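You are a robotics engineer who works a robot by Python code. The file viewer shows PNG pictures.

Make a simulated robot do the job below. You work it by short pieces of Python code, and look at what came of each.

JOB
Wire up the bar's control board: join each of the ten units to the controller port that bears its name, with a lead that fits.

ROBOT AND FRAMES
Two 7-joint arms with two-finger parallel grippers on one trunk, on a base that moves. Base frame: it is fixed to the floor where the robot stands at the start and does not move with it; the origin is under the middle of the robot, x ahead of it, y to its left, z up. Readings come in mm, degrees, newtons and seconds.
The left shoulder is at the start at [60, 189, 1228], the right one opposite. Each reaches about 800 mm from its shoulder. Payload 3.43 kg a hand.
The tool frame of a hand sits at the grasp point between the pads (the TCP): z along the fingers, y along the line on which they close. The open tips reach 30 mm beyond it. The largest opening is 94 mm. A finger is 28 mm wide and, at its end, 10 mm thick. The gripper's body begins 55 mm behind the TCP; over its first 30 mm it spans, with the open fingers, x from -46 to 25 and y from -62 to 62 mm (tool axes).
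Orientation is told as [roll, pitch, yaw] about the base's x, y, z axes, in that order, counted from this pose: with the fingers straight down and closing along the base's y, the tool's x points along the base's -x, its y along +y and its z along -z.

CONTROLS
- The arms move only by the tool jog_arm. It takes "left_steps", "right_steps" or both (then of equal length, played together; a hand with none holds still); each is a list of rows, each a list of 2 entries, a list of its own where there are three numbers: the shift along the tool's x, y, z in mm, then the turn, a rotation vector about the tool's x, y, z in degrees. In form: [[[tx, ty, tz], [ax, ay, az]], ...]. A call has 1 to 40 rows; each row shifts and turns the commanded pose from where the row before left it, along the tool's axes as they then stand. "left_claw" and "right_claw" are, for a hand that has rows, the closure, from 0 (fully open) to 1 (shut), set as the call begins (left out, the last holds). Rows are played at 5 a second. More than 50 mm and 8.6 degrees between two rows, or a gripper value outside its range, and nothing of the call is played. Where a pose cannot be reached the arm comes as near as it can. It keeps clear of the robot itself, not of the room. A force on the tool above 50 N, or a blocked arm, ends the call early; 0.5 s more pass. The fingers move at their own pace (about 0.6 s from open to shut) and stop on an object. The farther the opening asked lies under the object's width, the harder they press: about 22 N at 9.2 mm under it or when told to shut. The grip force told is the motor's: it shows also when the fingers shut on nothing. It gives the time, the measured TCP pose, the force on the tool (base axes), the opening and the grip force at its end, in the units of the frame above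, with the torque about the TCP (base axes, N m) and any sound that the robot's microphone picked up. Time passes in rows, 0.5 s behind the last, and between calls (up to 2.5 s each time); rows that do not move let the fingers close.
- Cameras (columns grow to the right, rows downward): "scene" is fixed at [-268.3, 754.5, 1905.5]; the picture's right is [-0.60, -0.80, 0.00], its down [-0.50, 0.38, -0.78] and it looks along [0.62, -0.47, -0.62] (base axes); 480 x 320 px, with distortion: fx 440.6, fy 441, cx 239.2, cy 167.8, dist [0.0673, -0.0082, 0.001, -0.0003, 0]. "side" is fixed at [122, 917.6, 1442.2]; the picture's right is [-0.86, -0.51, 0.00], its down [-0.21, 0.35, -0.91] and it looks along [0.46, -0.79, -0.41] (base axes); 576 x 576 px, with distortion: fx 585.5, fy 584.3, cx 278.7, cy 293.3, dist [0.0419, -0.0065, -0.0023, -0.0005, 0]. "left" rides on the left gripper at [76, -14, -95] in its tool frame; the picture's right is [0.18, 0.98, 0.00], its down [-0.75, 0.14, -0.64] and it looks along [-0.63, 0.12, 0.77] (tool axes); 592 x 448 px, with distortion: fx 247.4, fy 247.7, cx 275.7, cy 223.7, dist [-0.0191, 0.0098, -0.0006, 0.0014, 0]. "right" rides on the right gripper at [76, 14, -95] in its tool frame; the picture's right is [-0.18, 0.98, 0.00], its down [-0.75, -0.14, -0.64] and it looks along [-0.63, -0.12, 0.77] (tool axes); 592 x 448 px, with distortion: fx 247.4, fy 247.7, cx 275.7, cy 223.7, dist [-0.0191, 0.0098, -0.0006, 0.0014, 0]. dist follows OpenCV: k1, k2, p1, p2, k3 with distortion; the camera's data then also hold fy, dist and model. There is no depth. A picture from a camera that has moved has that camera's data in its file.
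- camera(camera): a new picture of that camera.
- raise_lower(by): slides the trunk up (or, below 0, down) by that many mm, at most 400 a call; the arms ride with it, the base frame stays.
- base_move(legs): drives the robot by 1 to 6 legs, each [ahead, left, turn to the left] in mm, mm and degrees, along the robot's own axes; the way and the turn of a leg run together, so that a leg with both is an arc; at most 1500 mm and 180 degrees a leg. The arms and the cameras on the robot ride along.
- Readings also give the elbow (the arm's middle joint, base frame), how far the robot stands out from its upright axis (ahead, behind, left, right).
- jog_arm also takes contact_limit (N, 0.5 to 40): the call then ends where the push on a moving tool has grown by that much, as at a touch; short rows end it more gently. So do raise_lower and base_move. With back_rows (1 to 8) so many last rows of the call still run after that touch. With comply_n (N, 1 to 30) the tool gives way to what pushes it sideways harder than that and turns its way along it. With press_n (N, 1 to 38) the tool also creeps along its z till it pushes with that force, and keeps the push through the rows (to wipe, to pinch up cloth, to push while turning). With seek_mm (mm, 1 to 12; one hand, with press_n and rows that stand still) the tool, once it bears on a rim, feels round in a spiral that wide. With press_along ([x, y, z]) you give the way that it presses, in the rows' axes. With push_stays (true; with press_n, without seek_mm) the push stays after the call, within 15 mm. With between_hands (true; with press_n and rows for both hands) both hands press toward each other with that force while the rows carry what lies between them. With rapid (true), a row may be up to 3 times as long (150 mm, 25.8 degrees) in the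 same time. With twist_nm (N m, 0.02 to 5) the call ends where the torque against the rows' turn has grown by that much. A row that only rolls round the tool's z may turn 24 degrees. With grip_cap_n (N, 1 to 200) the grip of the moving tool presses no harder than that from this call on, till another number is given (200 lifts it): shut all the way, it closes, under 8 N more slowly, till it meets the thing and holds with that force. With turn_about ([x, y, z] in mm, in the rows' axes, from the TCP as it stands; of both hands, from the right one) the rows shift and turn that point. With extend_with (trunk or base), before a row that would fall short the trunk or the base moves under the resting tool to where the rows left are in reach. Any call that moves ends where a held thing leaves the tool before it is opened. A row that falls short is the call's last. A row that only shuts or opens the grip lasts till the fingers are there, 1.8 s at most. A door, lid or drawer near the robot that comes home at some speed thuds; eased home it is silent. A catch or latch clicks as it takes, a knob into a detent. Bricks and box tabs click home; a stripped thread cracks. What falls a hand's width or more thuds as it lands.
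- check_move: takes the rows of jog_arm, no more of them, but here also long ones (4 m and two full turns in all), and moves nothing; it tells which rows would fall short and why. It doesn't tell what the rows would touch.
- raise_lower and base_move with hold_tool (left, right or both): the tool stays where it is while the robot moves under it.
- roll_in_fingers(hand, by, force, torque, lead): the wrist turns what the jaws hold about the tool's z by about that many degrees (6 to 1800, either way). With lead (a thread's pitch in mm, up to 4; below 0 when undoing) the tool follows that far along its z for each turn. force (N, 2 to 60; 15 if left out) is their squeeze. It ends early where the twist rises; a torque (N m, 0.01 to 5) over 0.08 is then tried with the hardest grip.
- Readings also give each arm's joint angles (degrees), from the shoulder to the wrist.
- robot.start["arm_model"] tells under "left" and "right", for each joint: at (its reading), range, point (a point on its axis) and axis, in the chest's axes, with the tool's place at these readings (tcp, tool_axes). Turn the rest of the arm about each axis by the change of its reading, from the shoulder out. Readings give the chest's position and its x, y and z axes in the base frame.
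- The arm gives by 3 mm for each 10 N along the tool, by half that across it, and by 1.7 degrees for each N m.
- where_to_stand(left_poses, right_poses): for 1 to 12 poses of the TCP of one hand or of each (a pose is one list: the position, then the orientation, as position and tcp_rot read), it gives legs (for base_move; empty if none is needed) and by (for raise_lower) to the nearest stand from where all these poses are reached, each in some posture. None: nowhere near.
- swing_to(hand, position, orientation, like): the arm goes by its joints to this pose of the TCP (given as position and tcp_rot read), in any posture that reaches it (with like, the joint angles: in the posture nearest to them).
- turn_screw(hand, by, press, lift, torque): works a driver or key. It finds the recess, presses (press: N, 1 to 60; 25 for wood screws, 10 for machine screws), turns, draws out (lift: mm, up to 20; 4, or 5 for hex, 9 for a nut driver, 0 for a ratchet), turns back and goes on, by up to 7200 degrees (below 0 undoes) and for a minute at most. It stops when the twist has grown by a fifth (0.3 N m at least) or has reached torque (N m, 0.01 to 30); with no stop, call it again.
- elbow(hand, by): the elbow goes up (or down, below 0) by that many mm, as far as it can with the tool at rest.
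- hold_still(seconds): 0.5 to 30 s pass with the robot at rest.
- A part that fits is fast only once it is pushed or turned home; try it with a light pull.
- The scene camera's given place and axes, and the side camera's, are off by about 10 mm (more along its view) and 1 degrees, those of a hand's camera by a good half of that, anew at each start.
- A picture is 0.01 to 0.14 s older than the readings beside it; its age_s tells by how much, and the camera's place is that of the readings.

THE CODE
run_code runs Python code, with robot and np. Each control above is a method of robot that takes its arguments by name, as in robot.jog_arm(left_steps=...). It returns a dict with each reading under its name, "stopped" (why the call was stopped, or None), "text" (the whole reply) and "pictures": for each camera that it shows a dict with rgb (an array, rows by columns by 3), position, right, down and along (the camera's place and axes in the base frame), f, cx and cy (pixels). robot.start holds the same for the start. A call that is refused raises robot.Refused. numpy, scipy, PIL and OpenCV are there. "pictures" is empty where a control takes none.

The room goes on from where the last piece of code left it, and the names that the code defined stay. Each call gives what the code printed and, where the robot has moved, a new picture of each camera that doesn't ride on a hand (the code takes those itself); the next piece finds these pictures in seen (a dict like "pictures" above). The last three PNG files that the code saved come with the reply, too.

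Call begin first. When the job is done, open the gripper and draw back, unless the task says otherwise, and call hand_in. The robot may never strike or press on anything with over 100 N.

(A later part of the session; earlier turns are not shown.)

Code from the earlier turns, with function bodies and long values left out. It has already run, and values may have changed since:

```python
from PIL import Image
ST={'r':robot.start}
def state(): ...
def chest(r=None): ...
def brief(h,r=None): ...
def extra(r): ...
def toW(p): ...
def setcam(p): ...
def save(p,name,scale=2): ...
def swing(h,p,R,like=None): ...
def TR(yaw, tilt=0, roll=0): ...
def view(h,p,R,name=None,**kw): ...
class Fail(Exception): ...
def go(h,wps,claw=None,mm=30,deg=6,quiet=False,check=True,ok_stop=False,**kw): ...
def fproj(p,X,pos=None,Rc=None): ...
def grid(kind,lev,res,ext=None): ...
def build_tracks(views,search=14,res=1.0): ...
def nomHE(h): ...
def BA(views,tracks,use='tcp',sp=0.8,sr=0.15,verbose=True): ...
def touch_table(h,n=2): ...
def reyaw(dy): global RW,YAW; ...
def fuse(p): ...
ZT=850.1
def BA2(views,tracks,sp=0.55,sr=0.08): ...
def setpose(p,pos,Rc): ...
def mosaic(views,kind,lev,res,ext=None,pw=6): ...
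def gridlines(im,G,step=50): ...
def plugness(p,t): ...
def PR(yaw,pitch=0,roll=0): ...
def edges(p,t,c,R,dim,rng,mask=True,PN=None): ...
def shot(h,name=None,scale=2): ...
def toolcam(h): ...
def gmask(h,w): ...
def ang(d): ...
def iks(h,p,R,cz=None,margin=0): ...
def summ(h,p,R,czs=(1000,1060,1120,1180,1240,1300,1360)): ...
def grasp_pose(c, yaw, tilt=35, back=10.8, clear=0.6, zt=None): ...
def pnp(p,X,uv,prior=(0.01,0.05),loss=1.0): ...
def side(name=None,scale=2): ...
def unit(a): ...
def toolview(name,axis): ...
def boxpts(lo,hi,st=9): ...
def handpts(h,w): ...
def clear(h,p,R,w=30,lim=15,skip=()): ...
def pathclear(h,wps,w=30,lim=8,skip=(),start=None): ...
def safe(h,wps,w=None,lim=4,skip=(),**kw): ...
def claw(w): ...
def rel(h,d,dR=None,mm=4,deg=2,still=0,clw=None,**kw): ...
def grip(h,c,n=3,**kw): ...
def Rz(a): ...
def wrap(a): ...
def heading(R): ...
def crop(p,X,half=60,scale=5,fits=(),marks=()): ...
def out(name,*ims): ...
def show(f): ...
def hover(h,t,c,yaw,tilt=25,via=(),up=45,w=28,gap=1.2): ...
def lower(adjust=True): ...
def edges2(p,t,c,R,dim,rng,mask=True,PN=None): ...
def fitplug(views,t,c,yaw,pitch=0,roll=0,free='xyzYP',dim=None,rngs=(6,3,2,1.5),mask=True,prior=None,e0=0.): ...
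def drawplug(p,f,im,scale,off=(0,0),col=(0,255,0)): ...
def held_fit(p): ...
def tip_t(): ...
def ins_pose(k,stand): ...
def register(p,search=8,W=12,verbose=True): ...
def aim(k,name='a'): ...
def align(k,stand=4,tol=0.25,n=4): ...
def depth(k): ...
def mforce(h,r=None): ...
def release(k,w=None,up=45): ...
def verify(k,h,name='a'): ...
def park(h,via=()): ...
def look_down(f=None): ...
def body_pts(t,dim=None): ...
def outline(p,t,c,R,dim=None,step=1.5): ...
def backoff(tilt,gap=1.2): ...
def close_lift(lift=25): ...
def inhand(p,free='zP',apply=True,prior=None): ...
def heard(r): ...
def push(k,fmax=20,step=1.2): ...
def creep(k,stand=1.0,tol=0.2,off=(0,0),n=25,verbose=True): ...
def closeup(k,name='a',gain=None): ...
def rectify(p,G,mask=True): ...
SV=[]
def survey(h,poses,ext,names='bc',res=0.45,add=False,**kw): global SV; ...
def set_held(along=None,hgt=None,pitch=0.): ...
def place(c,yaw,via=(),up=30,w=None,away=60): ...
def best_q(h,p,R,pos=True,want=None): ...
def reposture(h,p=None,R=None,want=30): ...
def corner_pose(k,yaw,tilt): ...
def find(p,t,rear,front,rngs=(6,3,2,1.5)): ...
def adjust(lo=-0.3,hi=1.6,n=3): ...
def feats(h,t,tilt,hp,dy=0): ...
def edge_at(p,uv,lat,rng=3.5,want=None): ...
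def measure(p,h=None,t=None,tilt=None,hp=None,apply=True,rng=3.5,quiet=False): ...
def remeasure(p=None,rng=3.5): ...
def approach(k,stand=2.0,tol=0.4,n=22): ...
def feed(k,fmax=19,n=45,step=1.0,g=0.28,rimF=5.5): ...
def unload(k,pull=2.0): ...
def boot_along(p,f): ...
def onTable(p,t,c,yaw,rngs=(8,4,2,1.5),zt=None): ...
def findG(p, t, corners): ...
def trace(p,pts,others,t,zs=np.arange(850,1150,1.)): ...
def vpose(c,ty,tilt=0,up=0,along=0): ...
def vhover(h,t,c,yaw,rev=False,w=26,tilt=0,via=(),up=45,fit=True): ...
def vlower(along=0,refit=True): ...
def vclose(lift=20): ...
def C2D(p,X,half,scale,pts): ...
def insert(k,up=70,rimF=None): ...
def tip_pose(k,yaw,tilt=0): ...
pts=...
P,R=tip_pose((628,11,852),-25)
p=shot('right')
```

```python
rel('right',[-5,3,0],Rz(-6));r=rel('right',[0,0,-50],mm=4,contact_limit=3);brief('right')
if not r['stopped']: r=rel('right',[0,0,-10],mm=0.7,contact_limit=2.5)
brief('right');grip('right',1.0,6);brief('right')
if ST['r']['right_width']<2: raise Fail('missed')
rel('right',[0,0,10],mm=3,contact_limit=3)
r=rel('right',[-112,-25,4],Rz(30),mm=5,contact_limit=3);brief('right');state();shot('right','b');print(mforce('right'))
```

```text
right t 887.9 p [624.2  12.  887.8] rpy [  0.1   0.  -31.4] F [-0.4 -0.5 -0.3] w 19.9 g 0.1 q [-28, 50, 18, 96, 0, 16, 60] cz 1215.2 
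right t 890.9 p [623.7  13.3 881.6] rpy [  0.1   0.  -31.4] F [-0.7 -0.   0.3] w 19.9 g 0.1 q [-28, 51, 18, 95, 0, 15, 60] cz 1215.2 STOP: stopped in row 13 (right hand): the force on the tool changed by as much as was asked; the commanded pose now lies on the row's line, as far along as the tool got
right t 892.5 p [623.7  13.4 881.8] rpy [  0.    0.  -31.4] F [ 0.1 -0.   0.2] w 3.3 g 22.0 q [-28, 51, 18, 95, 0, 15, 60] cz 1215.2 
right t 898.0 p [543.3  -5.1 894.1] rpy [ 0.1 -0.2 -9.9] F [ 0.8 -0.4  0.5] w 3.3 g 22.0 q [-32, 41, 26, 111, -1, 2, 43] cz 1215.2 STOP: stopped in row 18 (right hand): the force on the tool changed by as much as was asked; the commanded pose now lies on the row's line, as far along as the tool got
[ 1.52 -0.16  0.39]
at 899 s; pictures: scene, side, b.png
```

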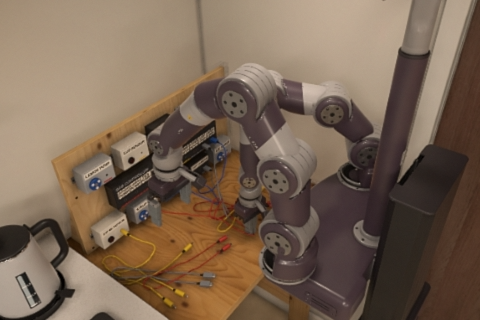

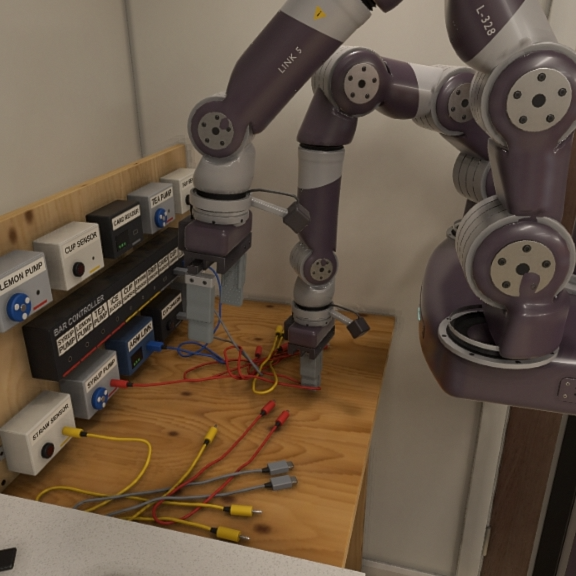

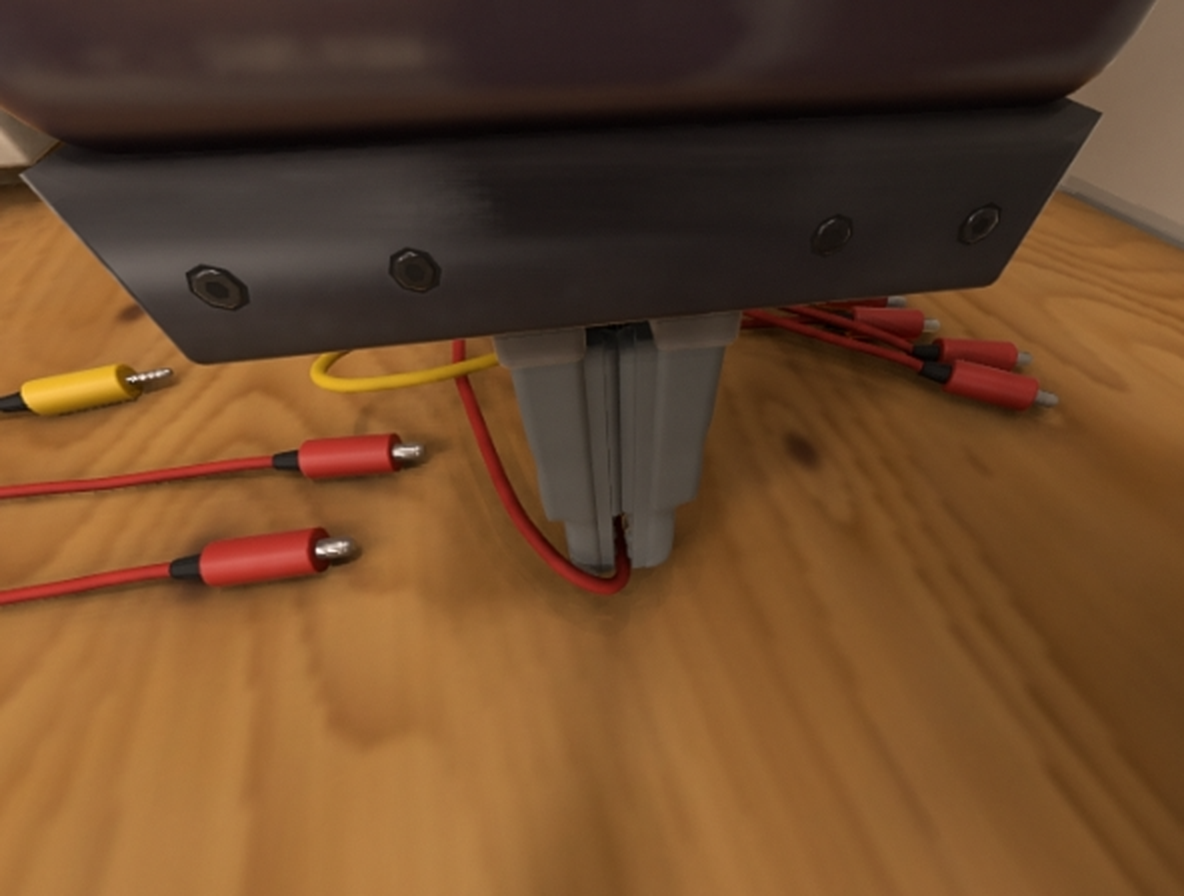

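```python
safe('left',[((690,90,1040),TR(-85,15))],claw=0);state();p=shot('left','a');out('b',crop(p,[655,-35,865],100,6))
```

```text
left t 902.1 p [ 689.9   89.6 1039.1] rpy [  0.  -14.7 -84.9] F [ 0.5 -0.  -0.9] w 94.2 g 0.1 q [-9, 27, 23, 93, 25, 36, -96] cz 1215.2
at 903 s; pictures: scene, side, a.png, b.png
```

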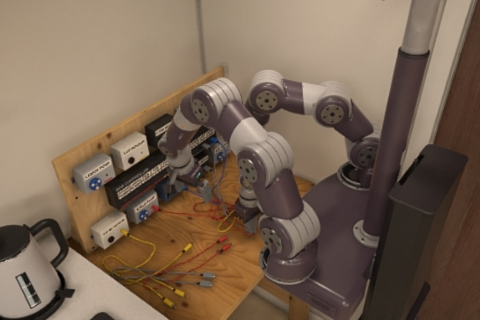

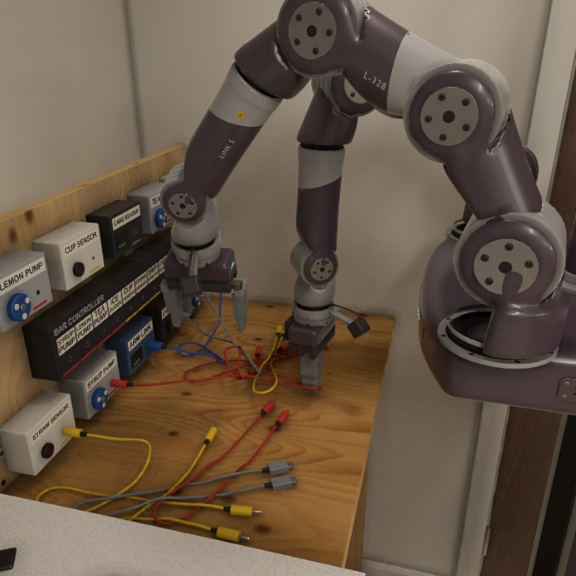

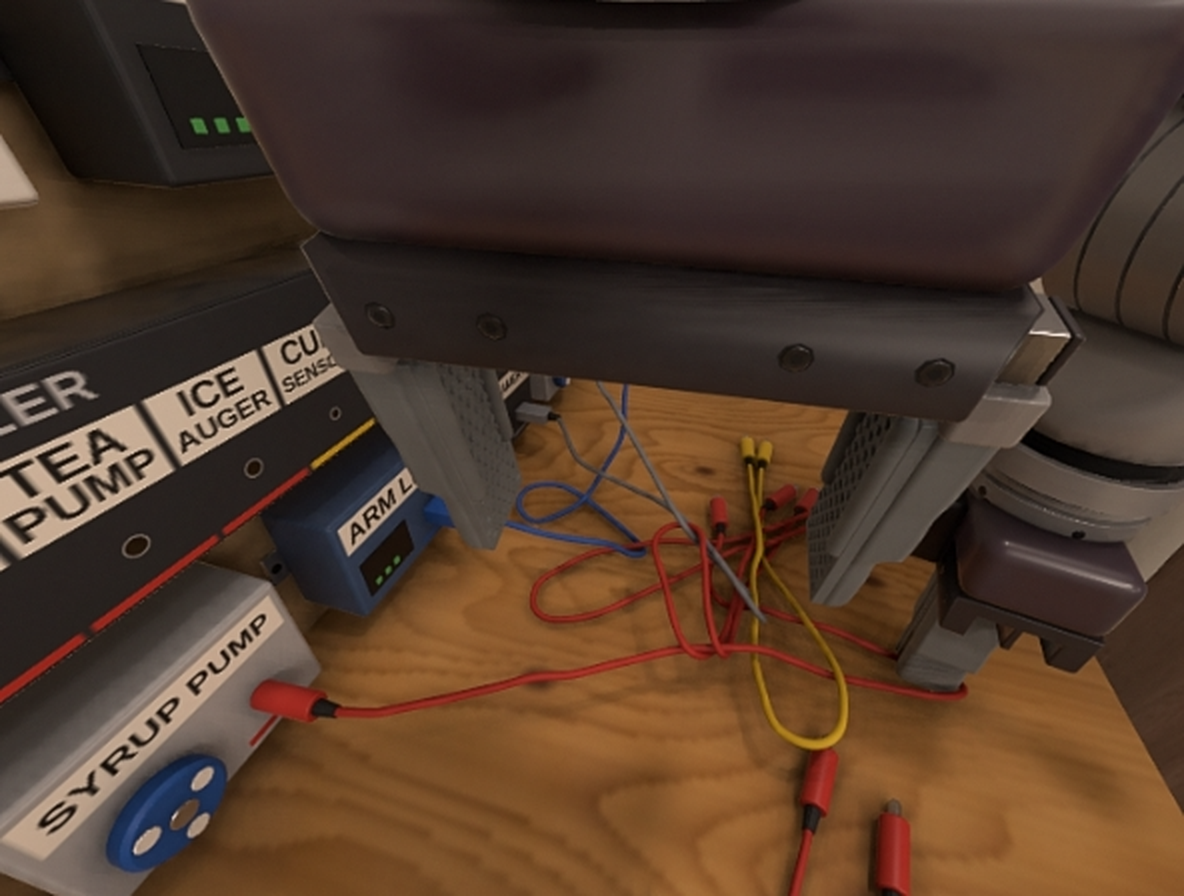

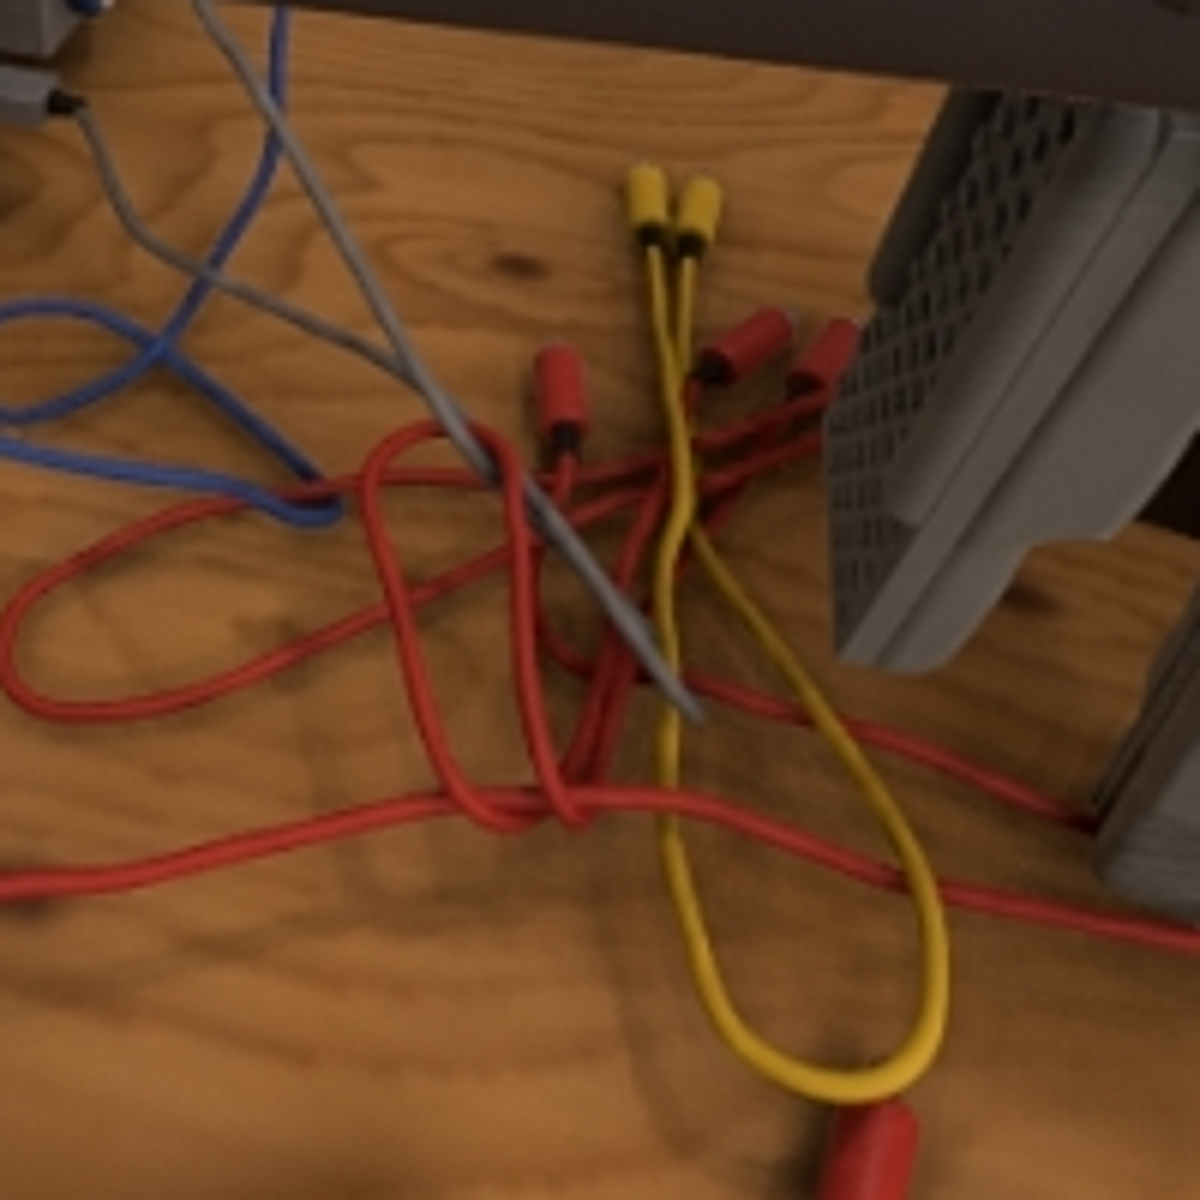

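```python
park('left')
r=rel('right',[15,0,-8],mm=4,contact_limit=3);grip('right',claw(20),4);r=rel('right',[0,0,60],mm=6,contact_limit=3);state();p0=shot('right')
safe('right',[((605,-25,955),TR(-10,0))]);state();p=shot('right','b')
im,G=mosaic([p],'table',853,0.3,(510,740,-170,90),pw=14);Image.fromarray(gridlines(im,G,25)).save('a.png')
```

```text
left t 906.0 p [ 607.9  253.2 1135. ] rpy [-0.3 -5.4  0. ] F [-0.7  0.6 -0.1] w 94.2 g 0.0 q [9, 3, 18, 115, 2, 39, -10] cz 1216.5 
right t 913.2 p [604.8 -25.1 955.7] rpy [-0.1  0.1 -9.9] F [-0.1 -0.2  0.2] w 20.3 g 0.0 q [-24, 36, 19, 108, 0, 18, 34] cz 1216.5
at 914 s; pictures: scene, side, b.png, a.png
```

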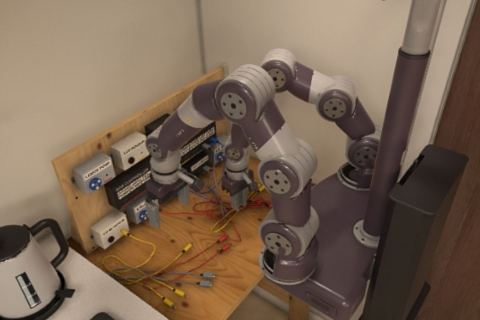

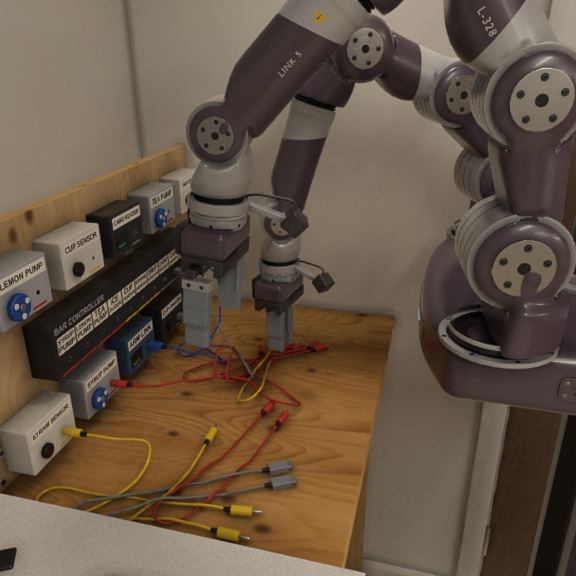

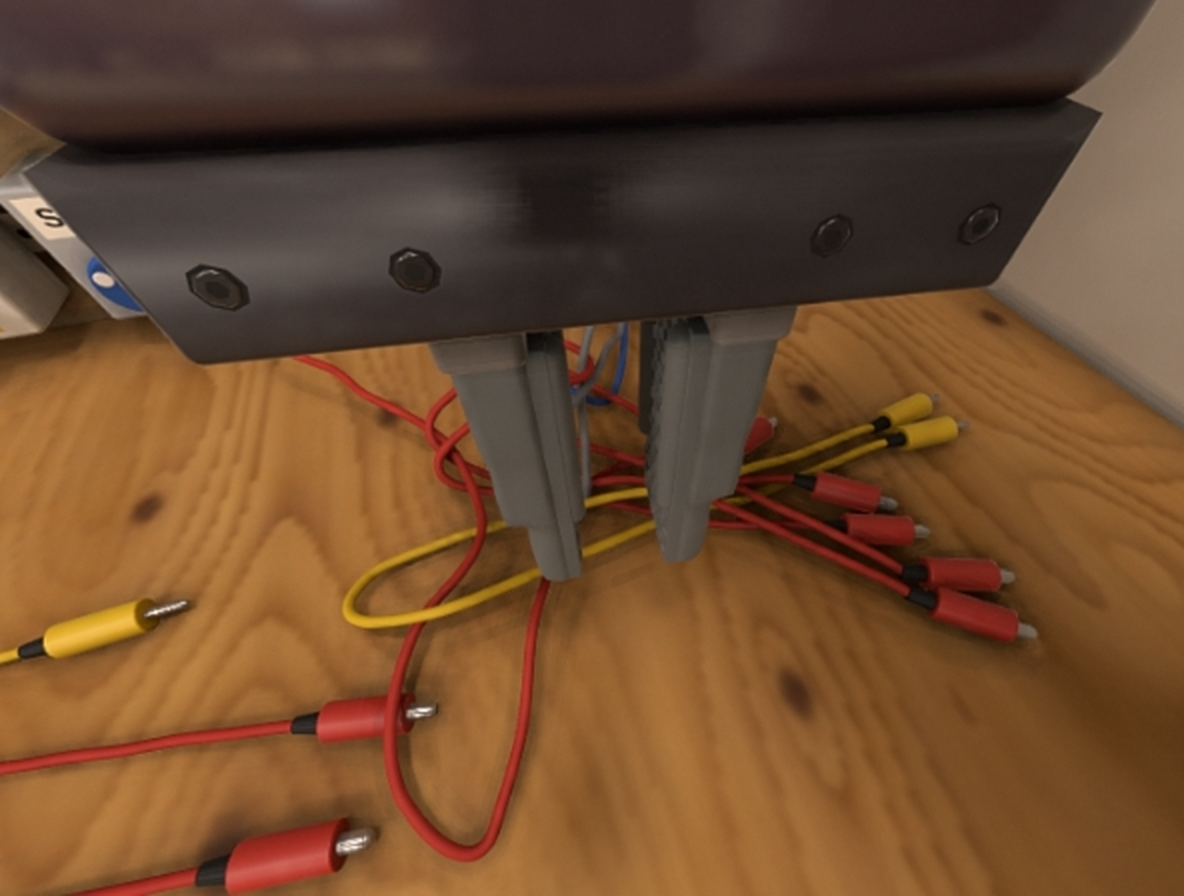

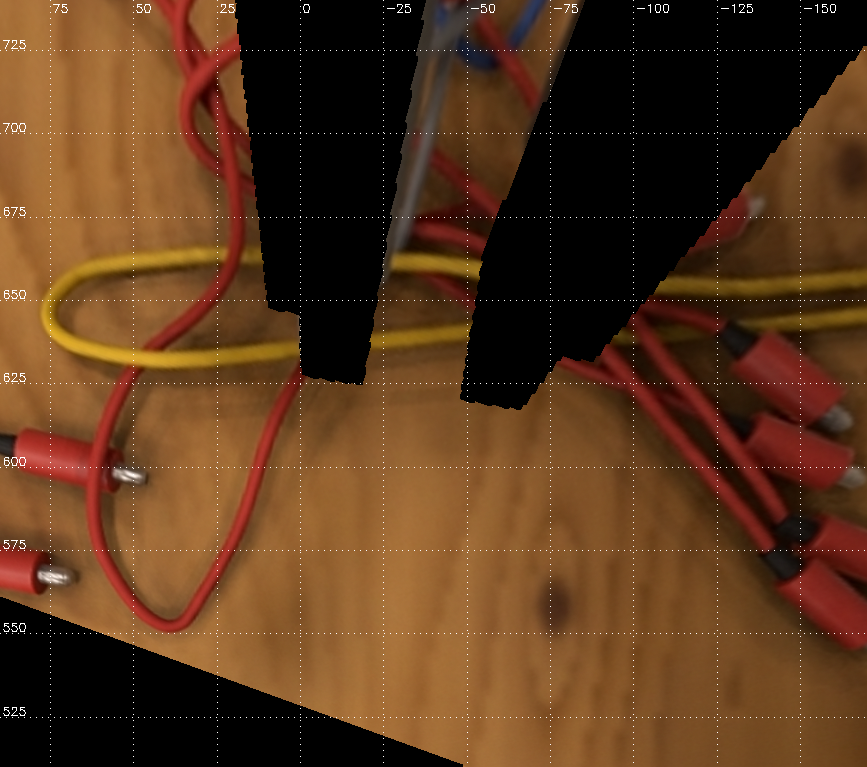

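```python
def pinch(h,k,yaw,w=20,up=50,z=None):
    P,R=tip_pose((k[0],k[1],ZT if z is None else z),yaw)
    safe(h,[(P+[0,0,up],R)],claw=claw(w),quiet=True);state();p=shot(h);d=P-p['tp'];rel(h,[d[0],d[1],0])
    out('a',crop(p,[k[0],k[1],ZT+2 if z is None else z+6],80,5,marks=[[k[0],k[1],ZT+2 if z is None else z+6]]))
    r=rel(h,[0,0,d[2]+(5 if z is None else 0)],mm=4,contact_limit=3)
    if not r['stopped'] and z is None: r=rel(h,[0,0,-10],mm=0.7,contact_limit=2.5)
    brief(h);grip(h,1.0,6);brief(h)
    if not 2<ST['r'][h+'_width']<5: raise Fail('missed')
pinch('right',(607,10),-17)
rel('right',[0,0,10],mm=3,contact_limit=3)
P,R=tip_pose((468,22,866),-5,-8);print(summ('right',P,R,(1160,1220,1280)))
r=go('right',[(P,R)],mm=5,contact_limit=3,ok_stop=True);state();shot('right','b');print(mforce('right'))
```

```text
right t 919.7 p [607.1  11.4 883.5] rpy [  0.1  -0.2 -16.8] F [0.  0.5 0.9] w 20.2 g 0.0 q [-29, 48, 21, 98, 0, 13, 46] cz 1214.4 STOP: stopped in row 3 (right hand): the force on the tool changed by as much as was asked; the commanded pose now lies on the row's line, as far along as the tool got
right t 921.2 p [607.4  11.5 883.4] rpy [  0.1  -0.3 -16.8] F [ 0.3 -0.5  2.5] w 0.1 g 16.8 q [-29, 48, 21, 98, 0, 13, 46] cz 1214.4 
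Traceback (most recent call last):
  File "code107", line 9, in <module>
    pinch('right',(607,10),-17)
    ~~~~~^^^^^^^^^^^^^^^^^^^^^^
  File "code107", line 8, in pinch
    if not 2<ST['r'][h+'_width']<5: raise Fail('missed')
                                    ^^^^^^^^^^^^^^^^^^^^
Fail: missed
at 921 s; pictures: scene, side, a.png
```

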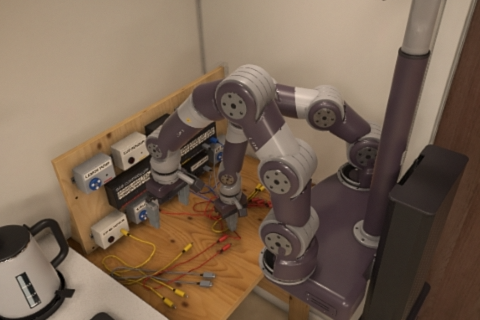

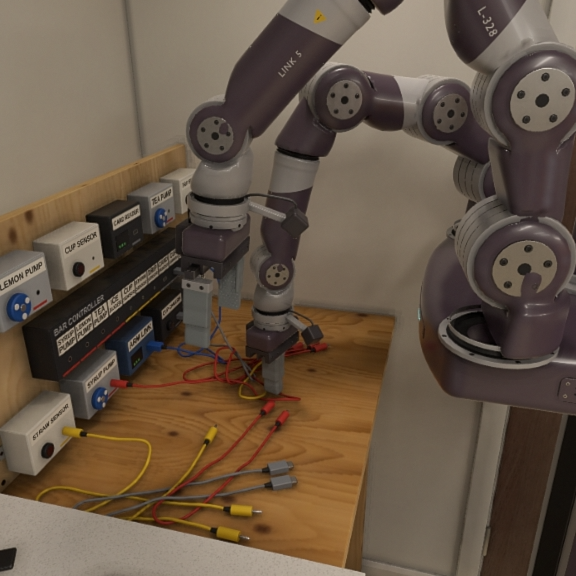

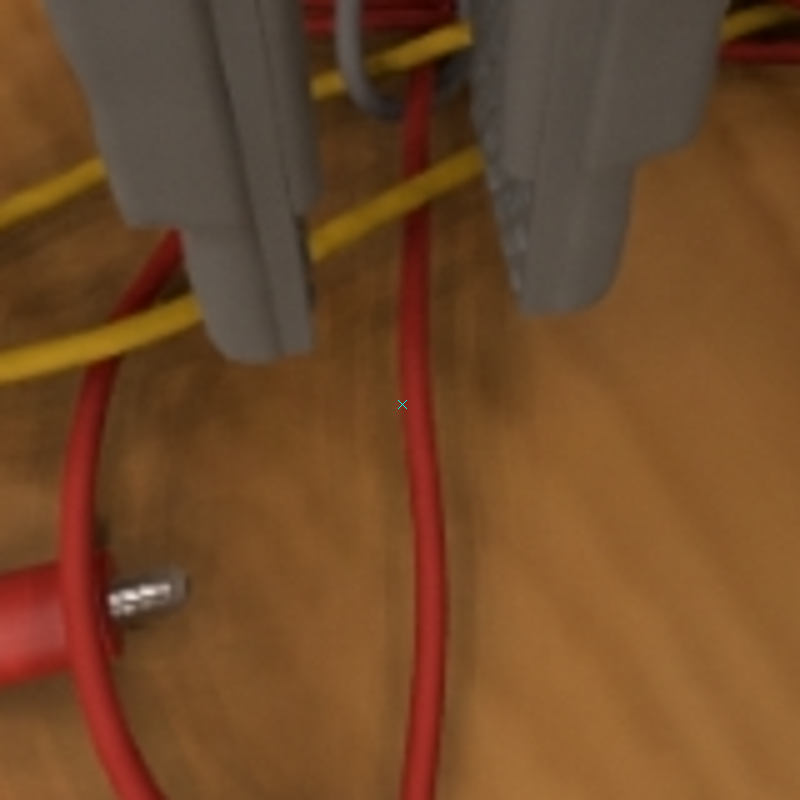

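```python
state();p=shot('right');out('a',crop(p,p['tp']+[0,0,-30],100,4));rel('right',[0,0,4]);grip('right',claw(20),4);rel('right',[0,0,25],mm=5,contact_limit=3);state();shot('right','b');brief('right')
```

```text
right t 925.4 p [609.1  10.3 912.8] rpy [  0.   -0.2 -17.4] F [ 0.2 -0.1  0.5] w 20.0 g 0.1 q [-29, 44, 20, 100, 0, 16, 46] cz 1214.4
at 925 s; pictures: scene, side, a.png, b.png
```

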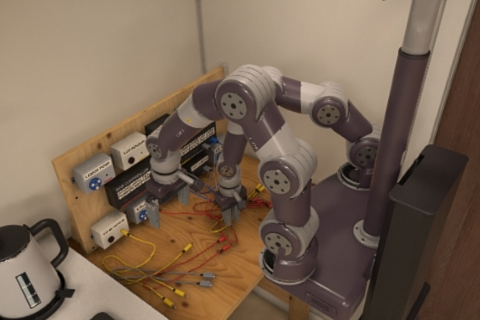

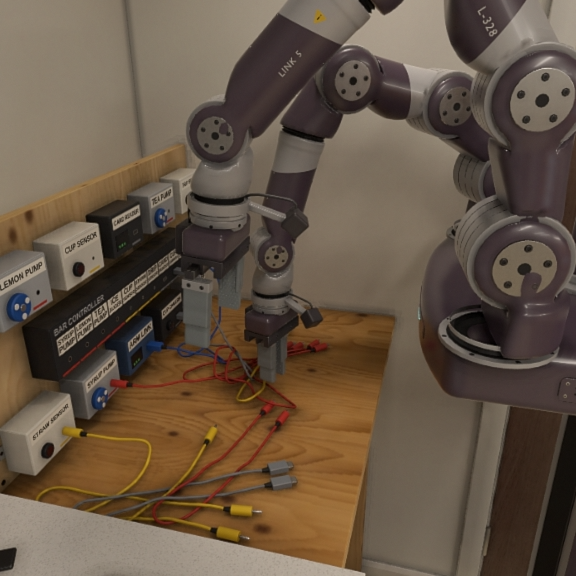

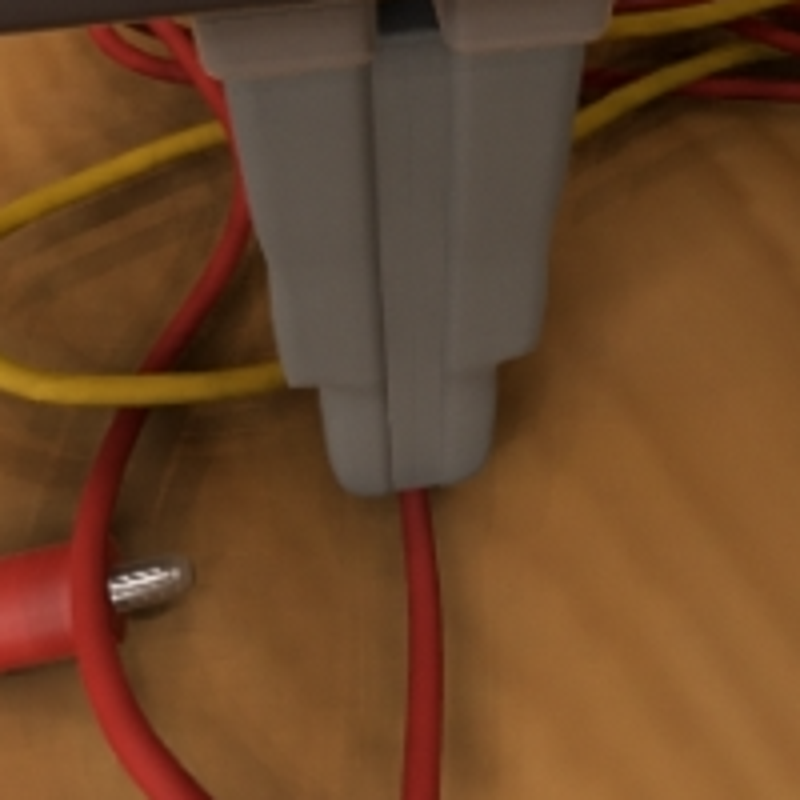

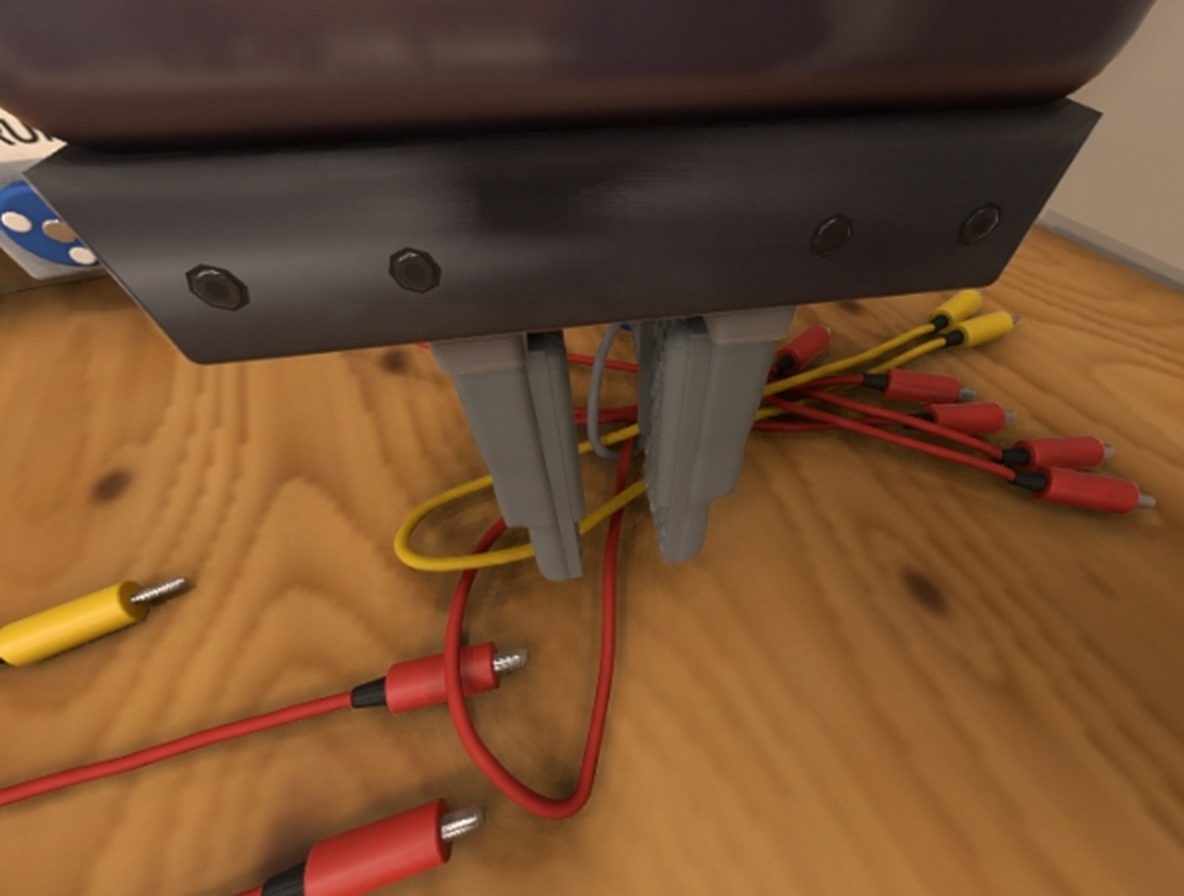

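```python
pinch('right',(592,15.5),-20,w=17,up=35)
rel('right',[0,0,10],mm=3,contact_limit=3)
P,R=tip_pose((478,35,868),-8,-8);print(summ('right',P,R,(1160,1220,1280)))
r=go('right',[(P,R)],mm=5,contact_limit=3,ok_stop=True);state();shot('right','b');print(mforce('right'))
```

```text
right t 930.9 p [590.1  18.3 882.8] rpy [  0.    0.1 -19.4] F [-0.2  0.1 -0.1] w 17.1 g 0.0 q [-31, 47, 22, 100, 1, 11, 50] cz 1214.4 STOP: stopped in row 5 (right hand): the force on the tool changed by as much as was asked; the commanded pose now lies on the row's line, as far along as the tool got
right t 932.2 p [590.3  18.5 882.8] rpy [ -0.1   0.2 -19.4] F [ 0.5 -0.4  0.8] w 2.8 g 22.3 q [-31, 47, 22, 99, 1, 12, 50] cz 1214.4 
 | 1160: q6 12..38 q5 14 q7 35 | 1220: q6 7..29 q5 20 q7 29 | 1280: q6 6..23 q5 28 q7 20
right t 937.3 p [515.9  28.2 895.4] rpy [  0.2   6.1 -11.4] F [ 1.1 -0.2  0.1] w 2.8 g 22.0 q [-37, 38, 31, 104, 24, 11, 24] cz 1214.4 STOP: stopped in row 17 (right hand): the force on the tool changed by as much as was asked; the commanded pose now lies on the row's line, as far along as the tool got
   >> stopped in row 17 (right hand): the force on the tool changed by as much as was asked; the commanded pose now lies on the row's line, as far along as the tool got
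[ 2.08 -0.49  0.29]
at 939 s; pictures: scene, side, a.png, b.png
```

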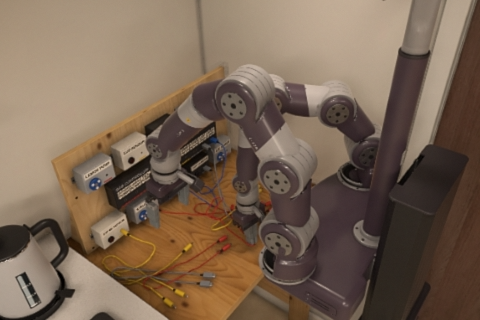

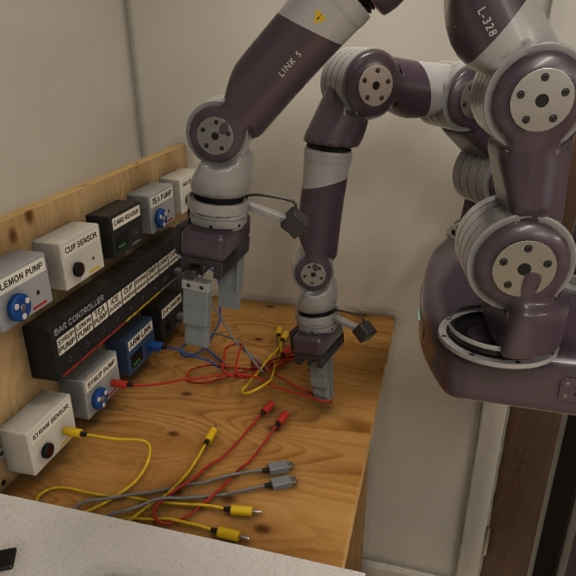

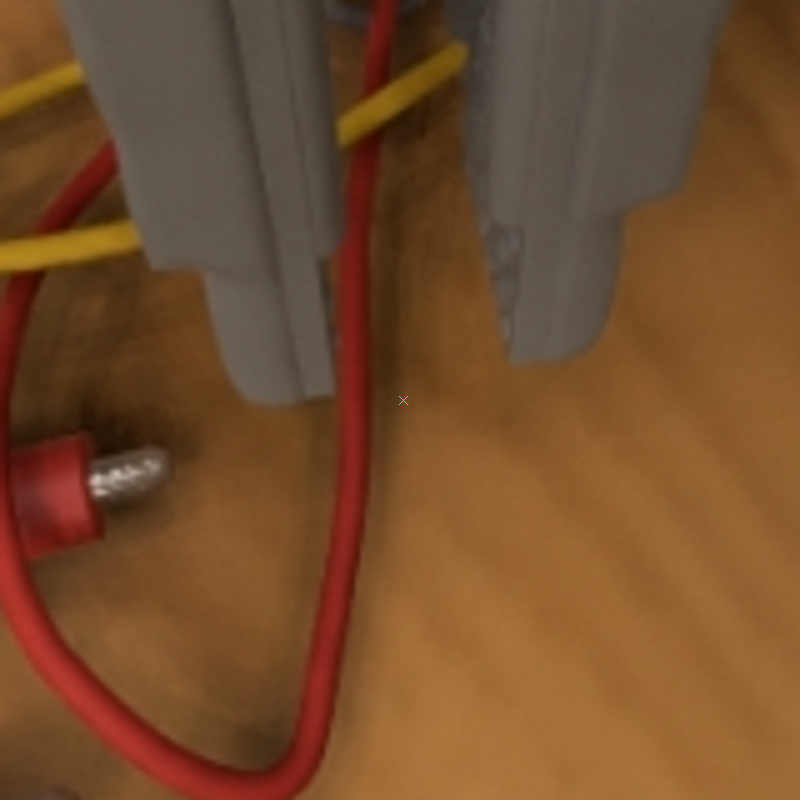

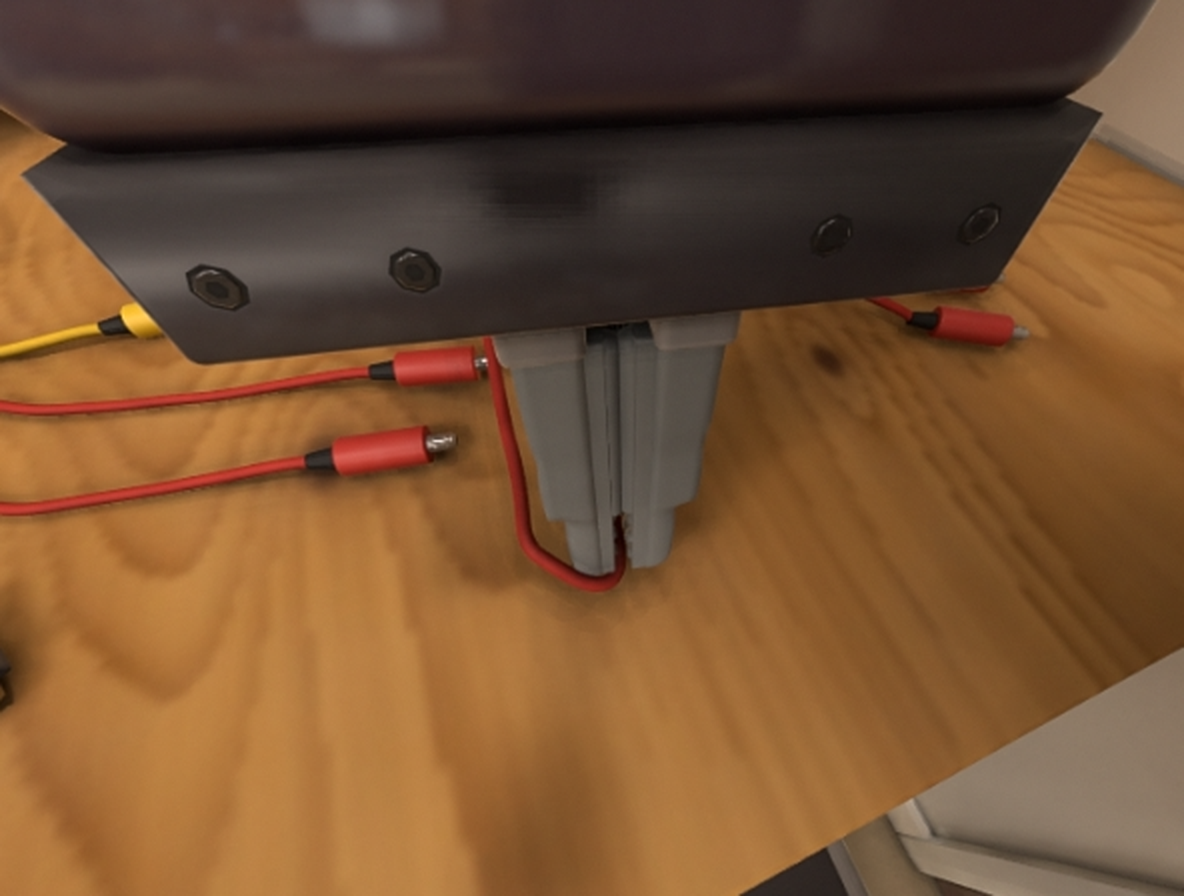

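```python
safe('left',[((680,80,1030),TR(-85,12))],claw=0);state();p=shot('left','a');out('b',crop(p,[645,-25,865],100,6))
```

```text
left t 942.1 p [ 681.1   80.7 1028.1] rpy [ -0.3 -11.9 -85.2] F [-0.1 -0.9 -0.1] w 94.2 g 0.1 q [-12, 27, 24, 92, 21, 34, -90] cz 1215.3
at 943 s; pictures: scene, side, a.png, b.png
```

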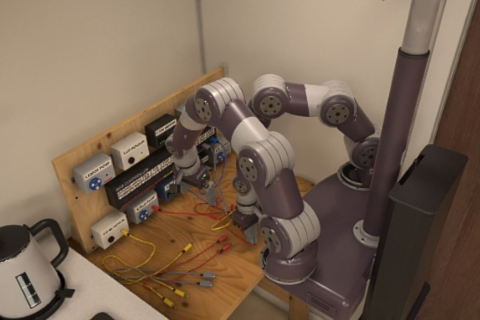

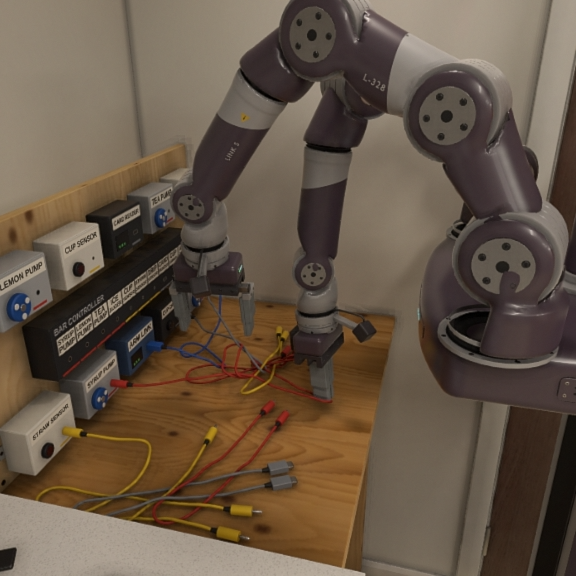

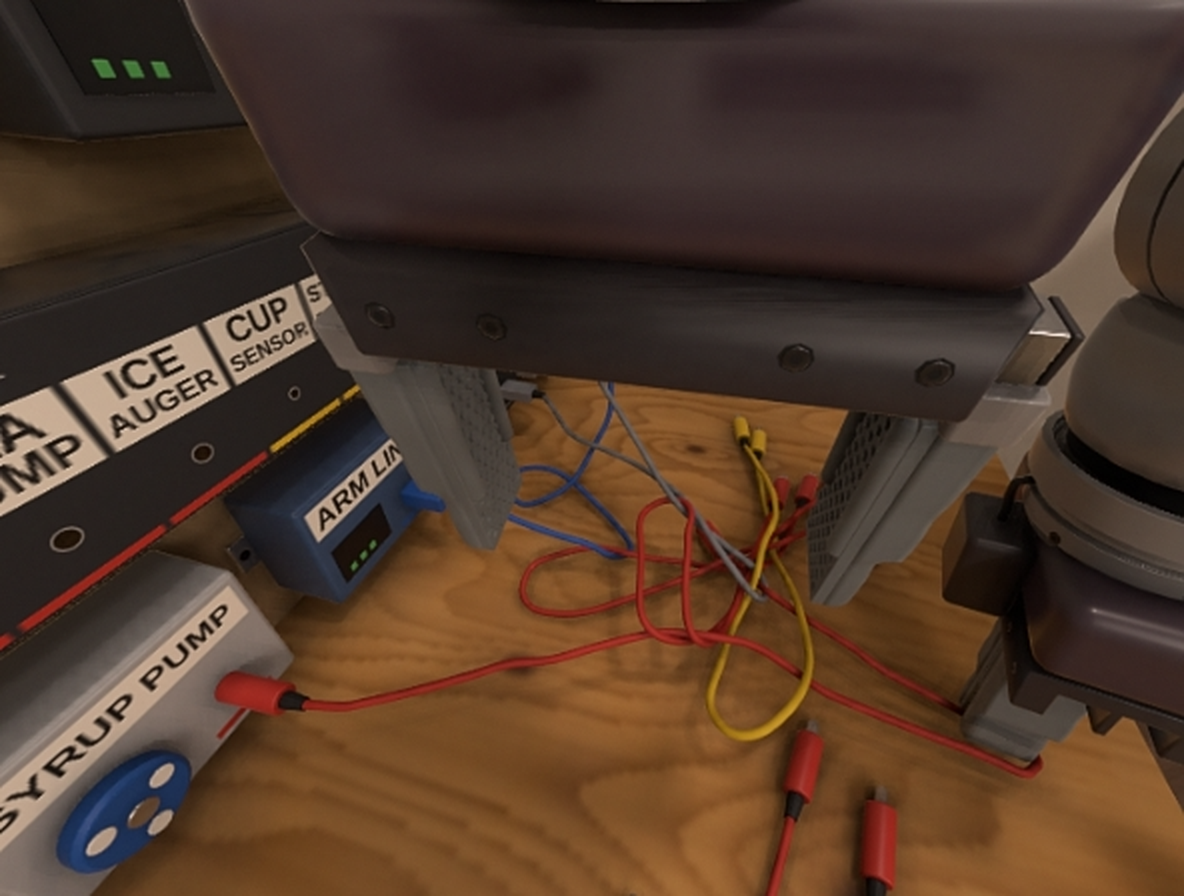

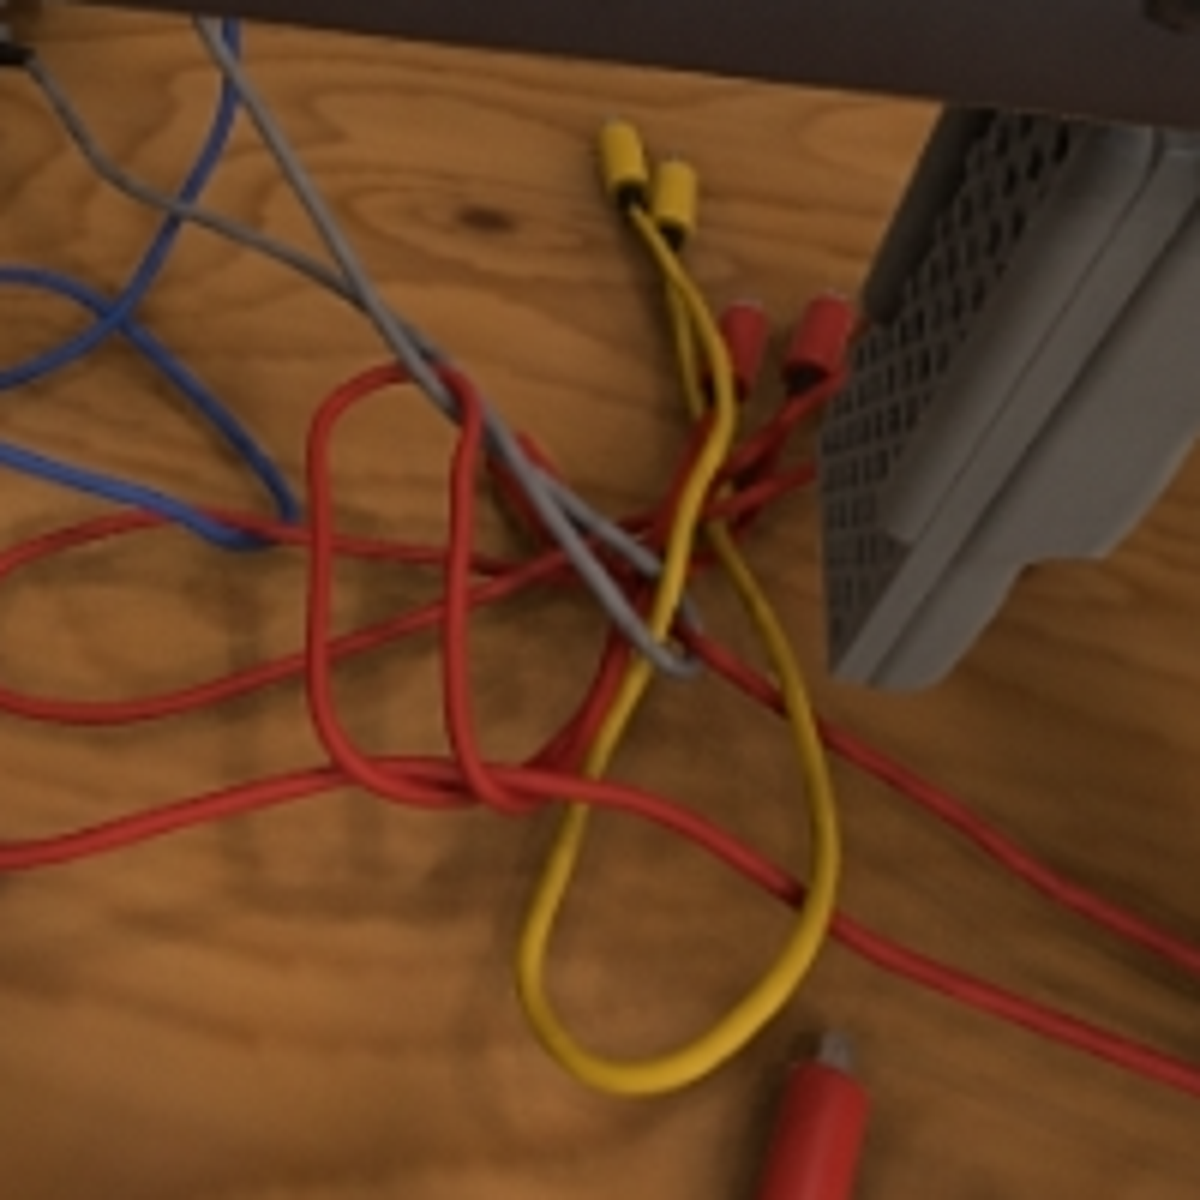

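```python
park('left')
r=rel('right',[6,0,-8],mm=4,contact_limit=3);grip('right',claw(20),4);r=rel('right',[0,0,60],mm=6,contact_limit=3);state();p0=shot('right')
safe('right',[((590,-15,975),TR(-15,0))],claw=0);state();p=shot('right','b')
safe('right',[((625,10,990),TR(-25,0))],claw=0);state();p1=shot('right');out('c',crop(p1,[650,-25,860],100,6))
im,G=mosaic([p],'table',853,0.3,(510,740,-170,90),pw=14);Image.fromarray(gridlines(im,G,25)).save('a.png')
```

```text
left t 946.0 p [ 608.5  249.2 1136.8] rpy [ 0.1 -5.2  0.1] F [-0.8 -0.4 -0.6] w 94.2 g 0.0 q [8, 2, 19, 114, 1, 39, -8] cz 1215.8 
right t 952.9 p [586.6 -12.9 972.5] rpy [ -0.2   0.3 -15. ] F [ 0.4 -0.2 -0.5] w 94.0 g 0.1 q [-27, 30, 22, 109, 0, 19, 42] cz 1215.8 
right t 954.6 p [623.9   6.8 991.2] rpy [  0.3  -0.2 -24.9] F [ 0.1 -0.   0.1] w 94.0 g 0.1 q [-28, 33, 18, 102, 0, 27, 52] cz 1215.8
at 955 s; pictures: scene, side, b.png, c.png, a.png
```

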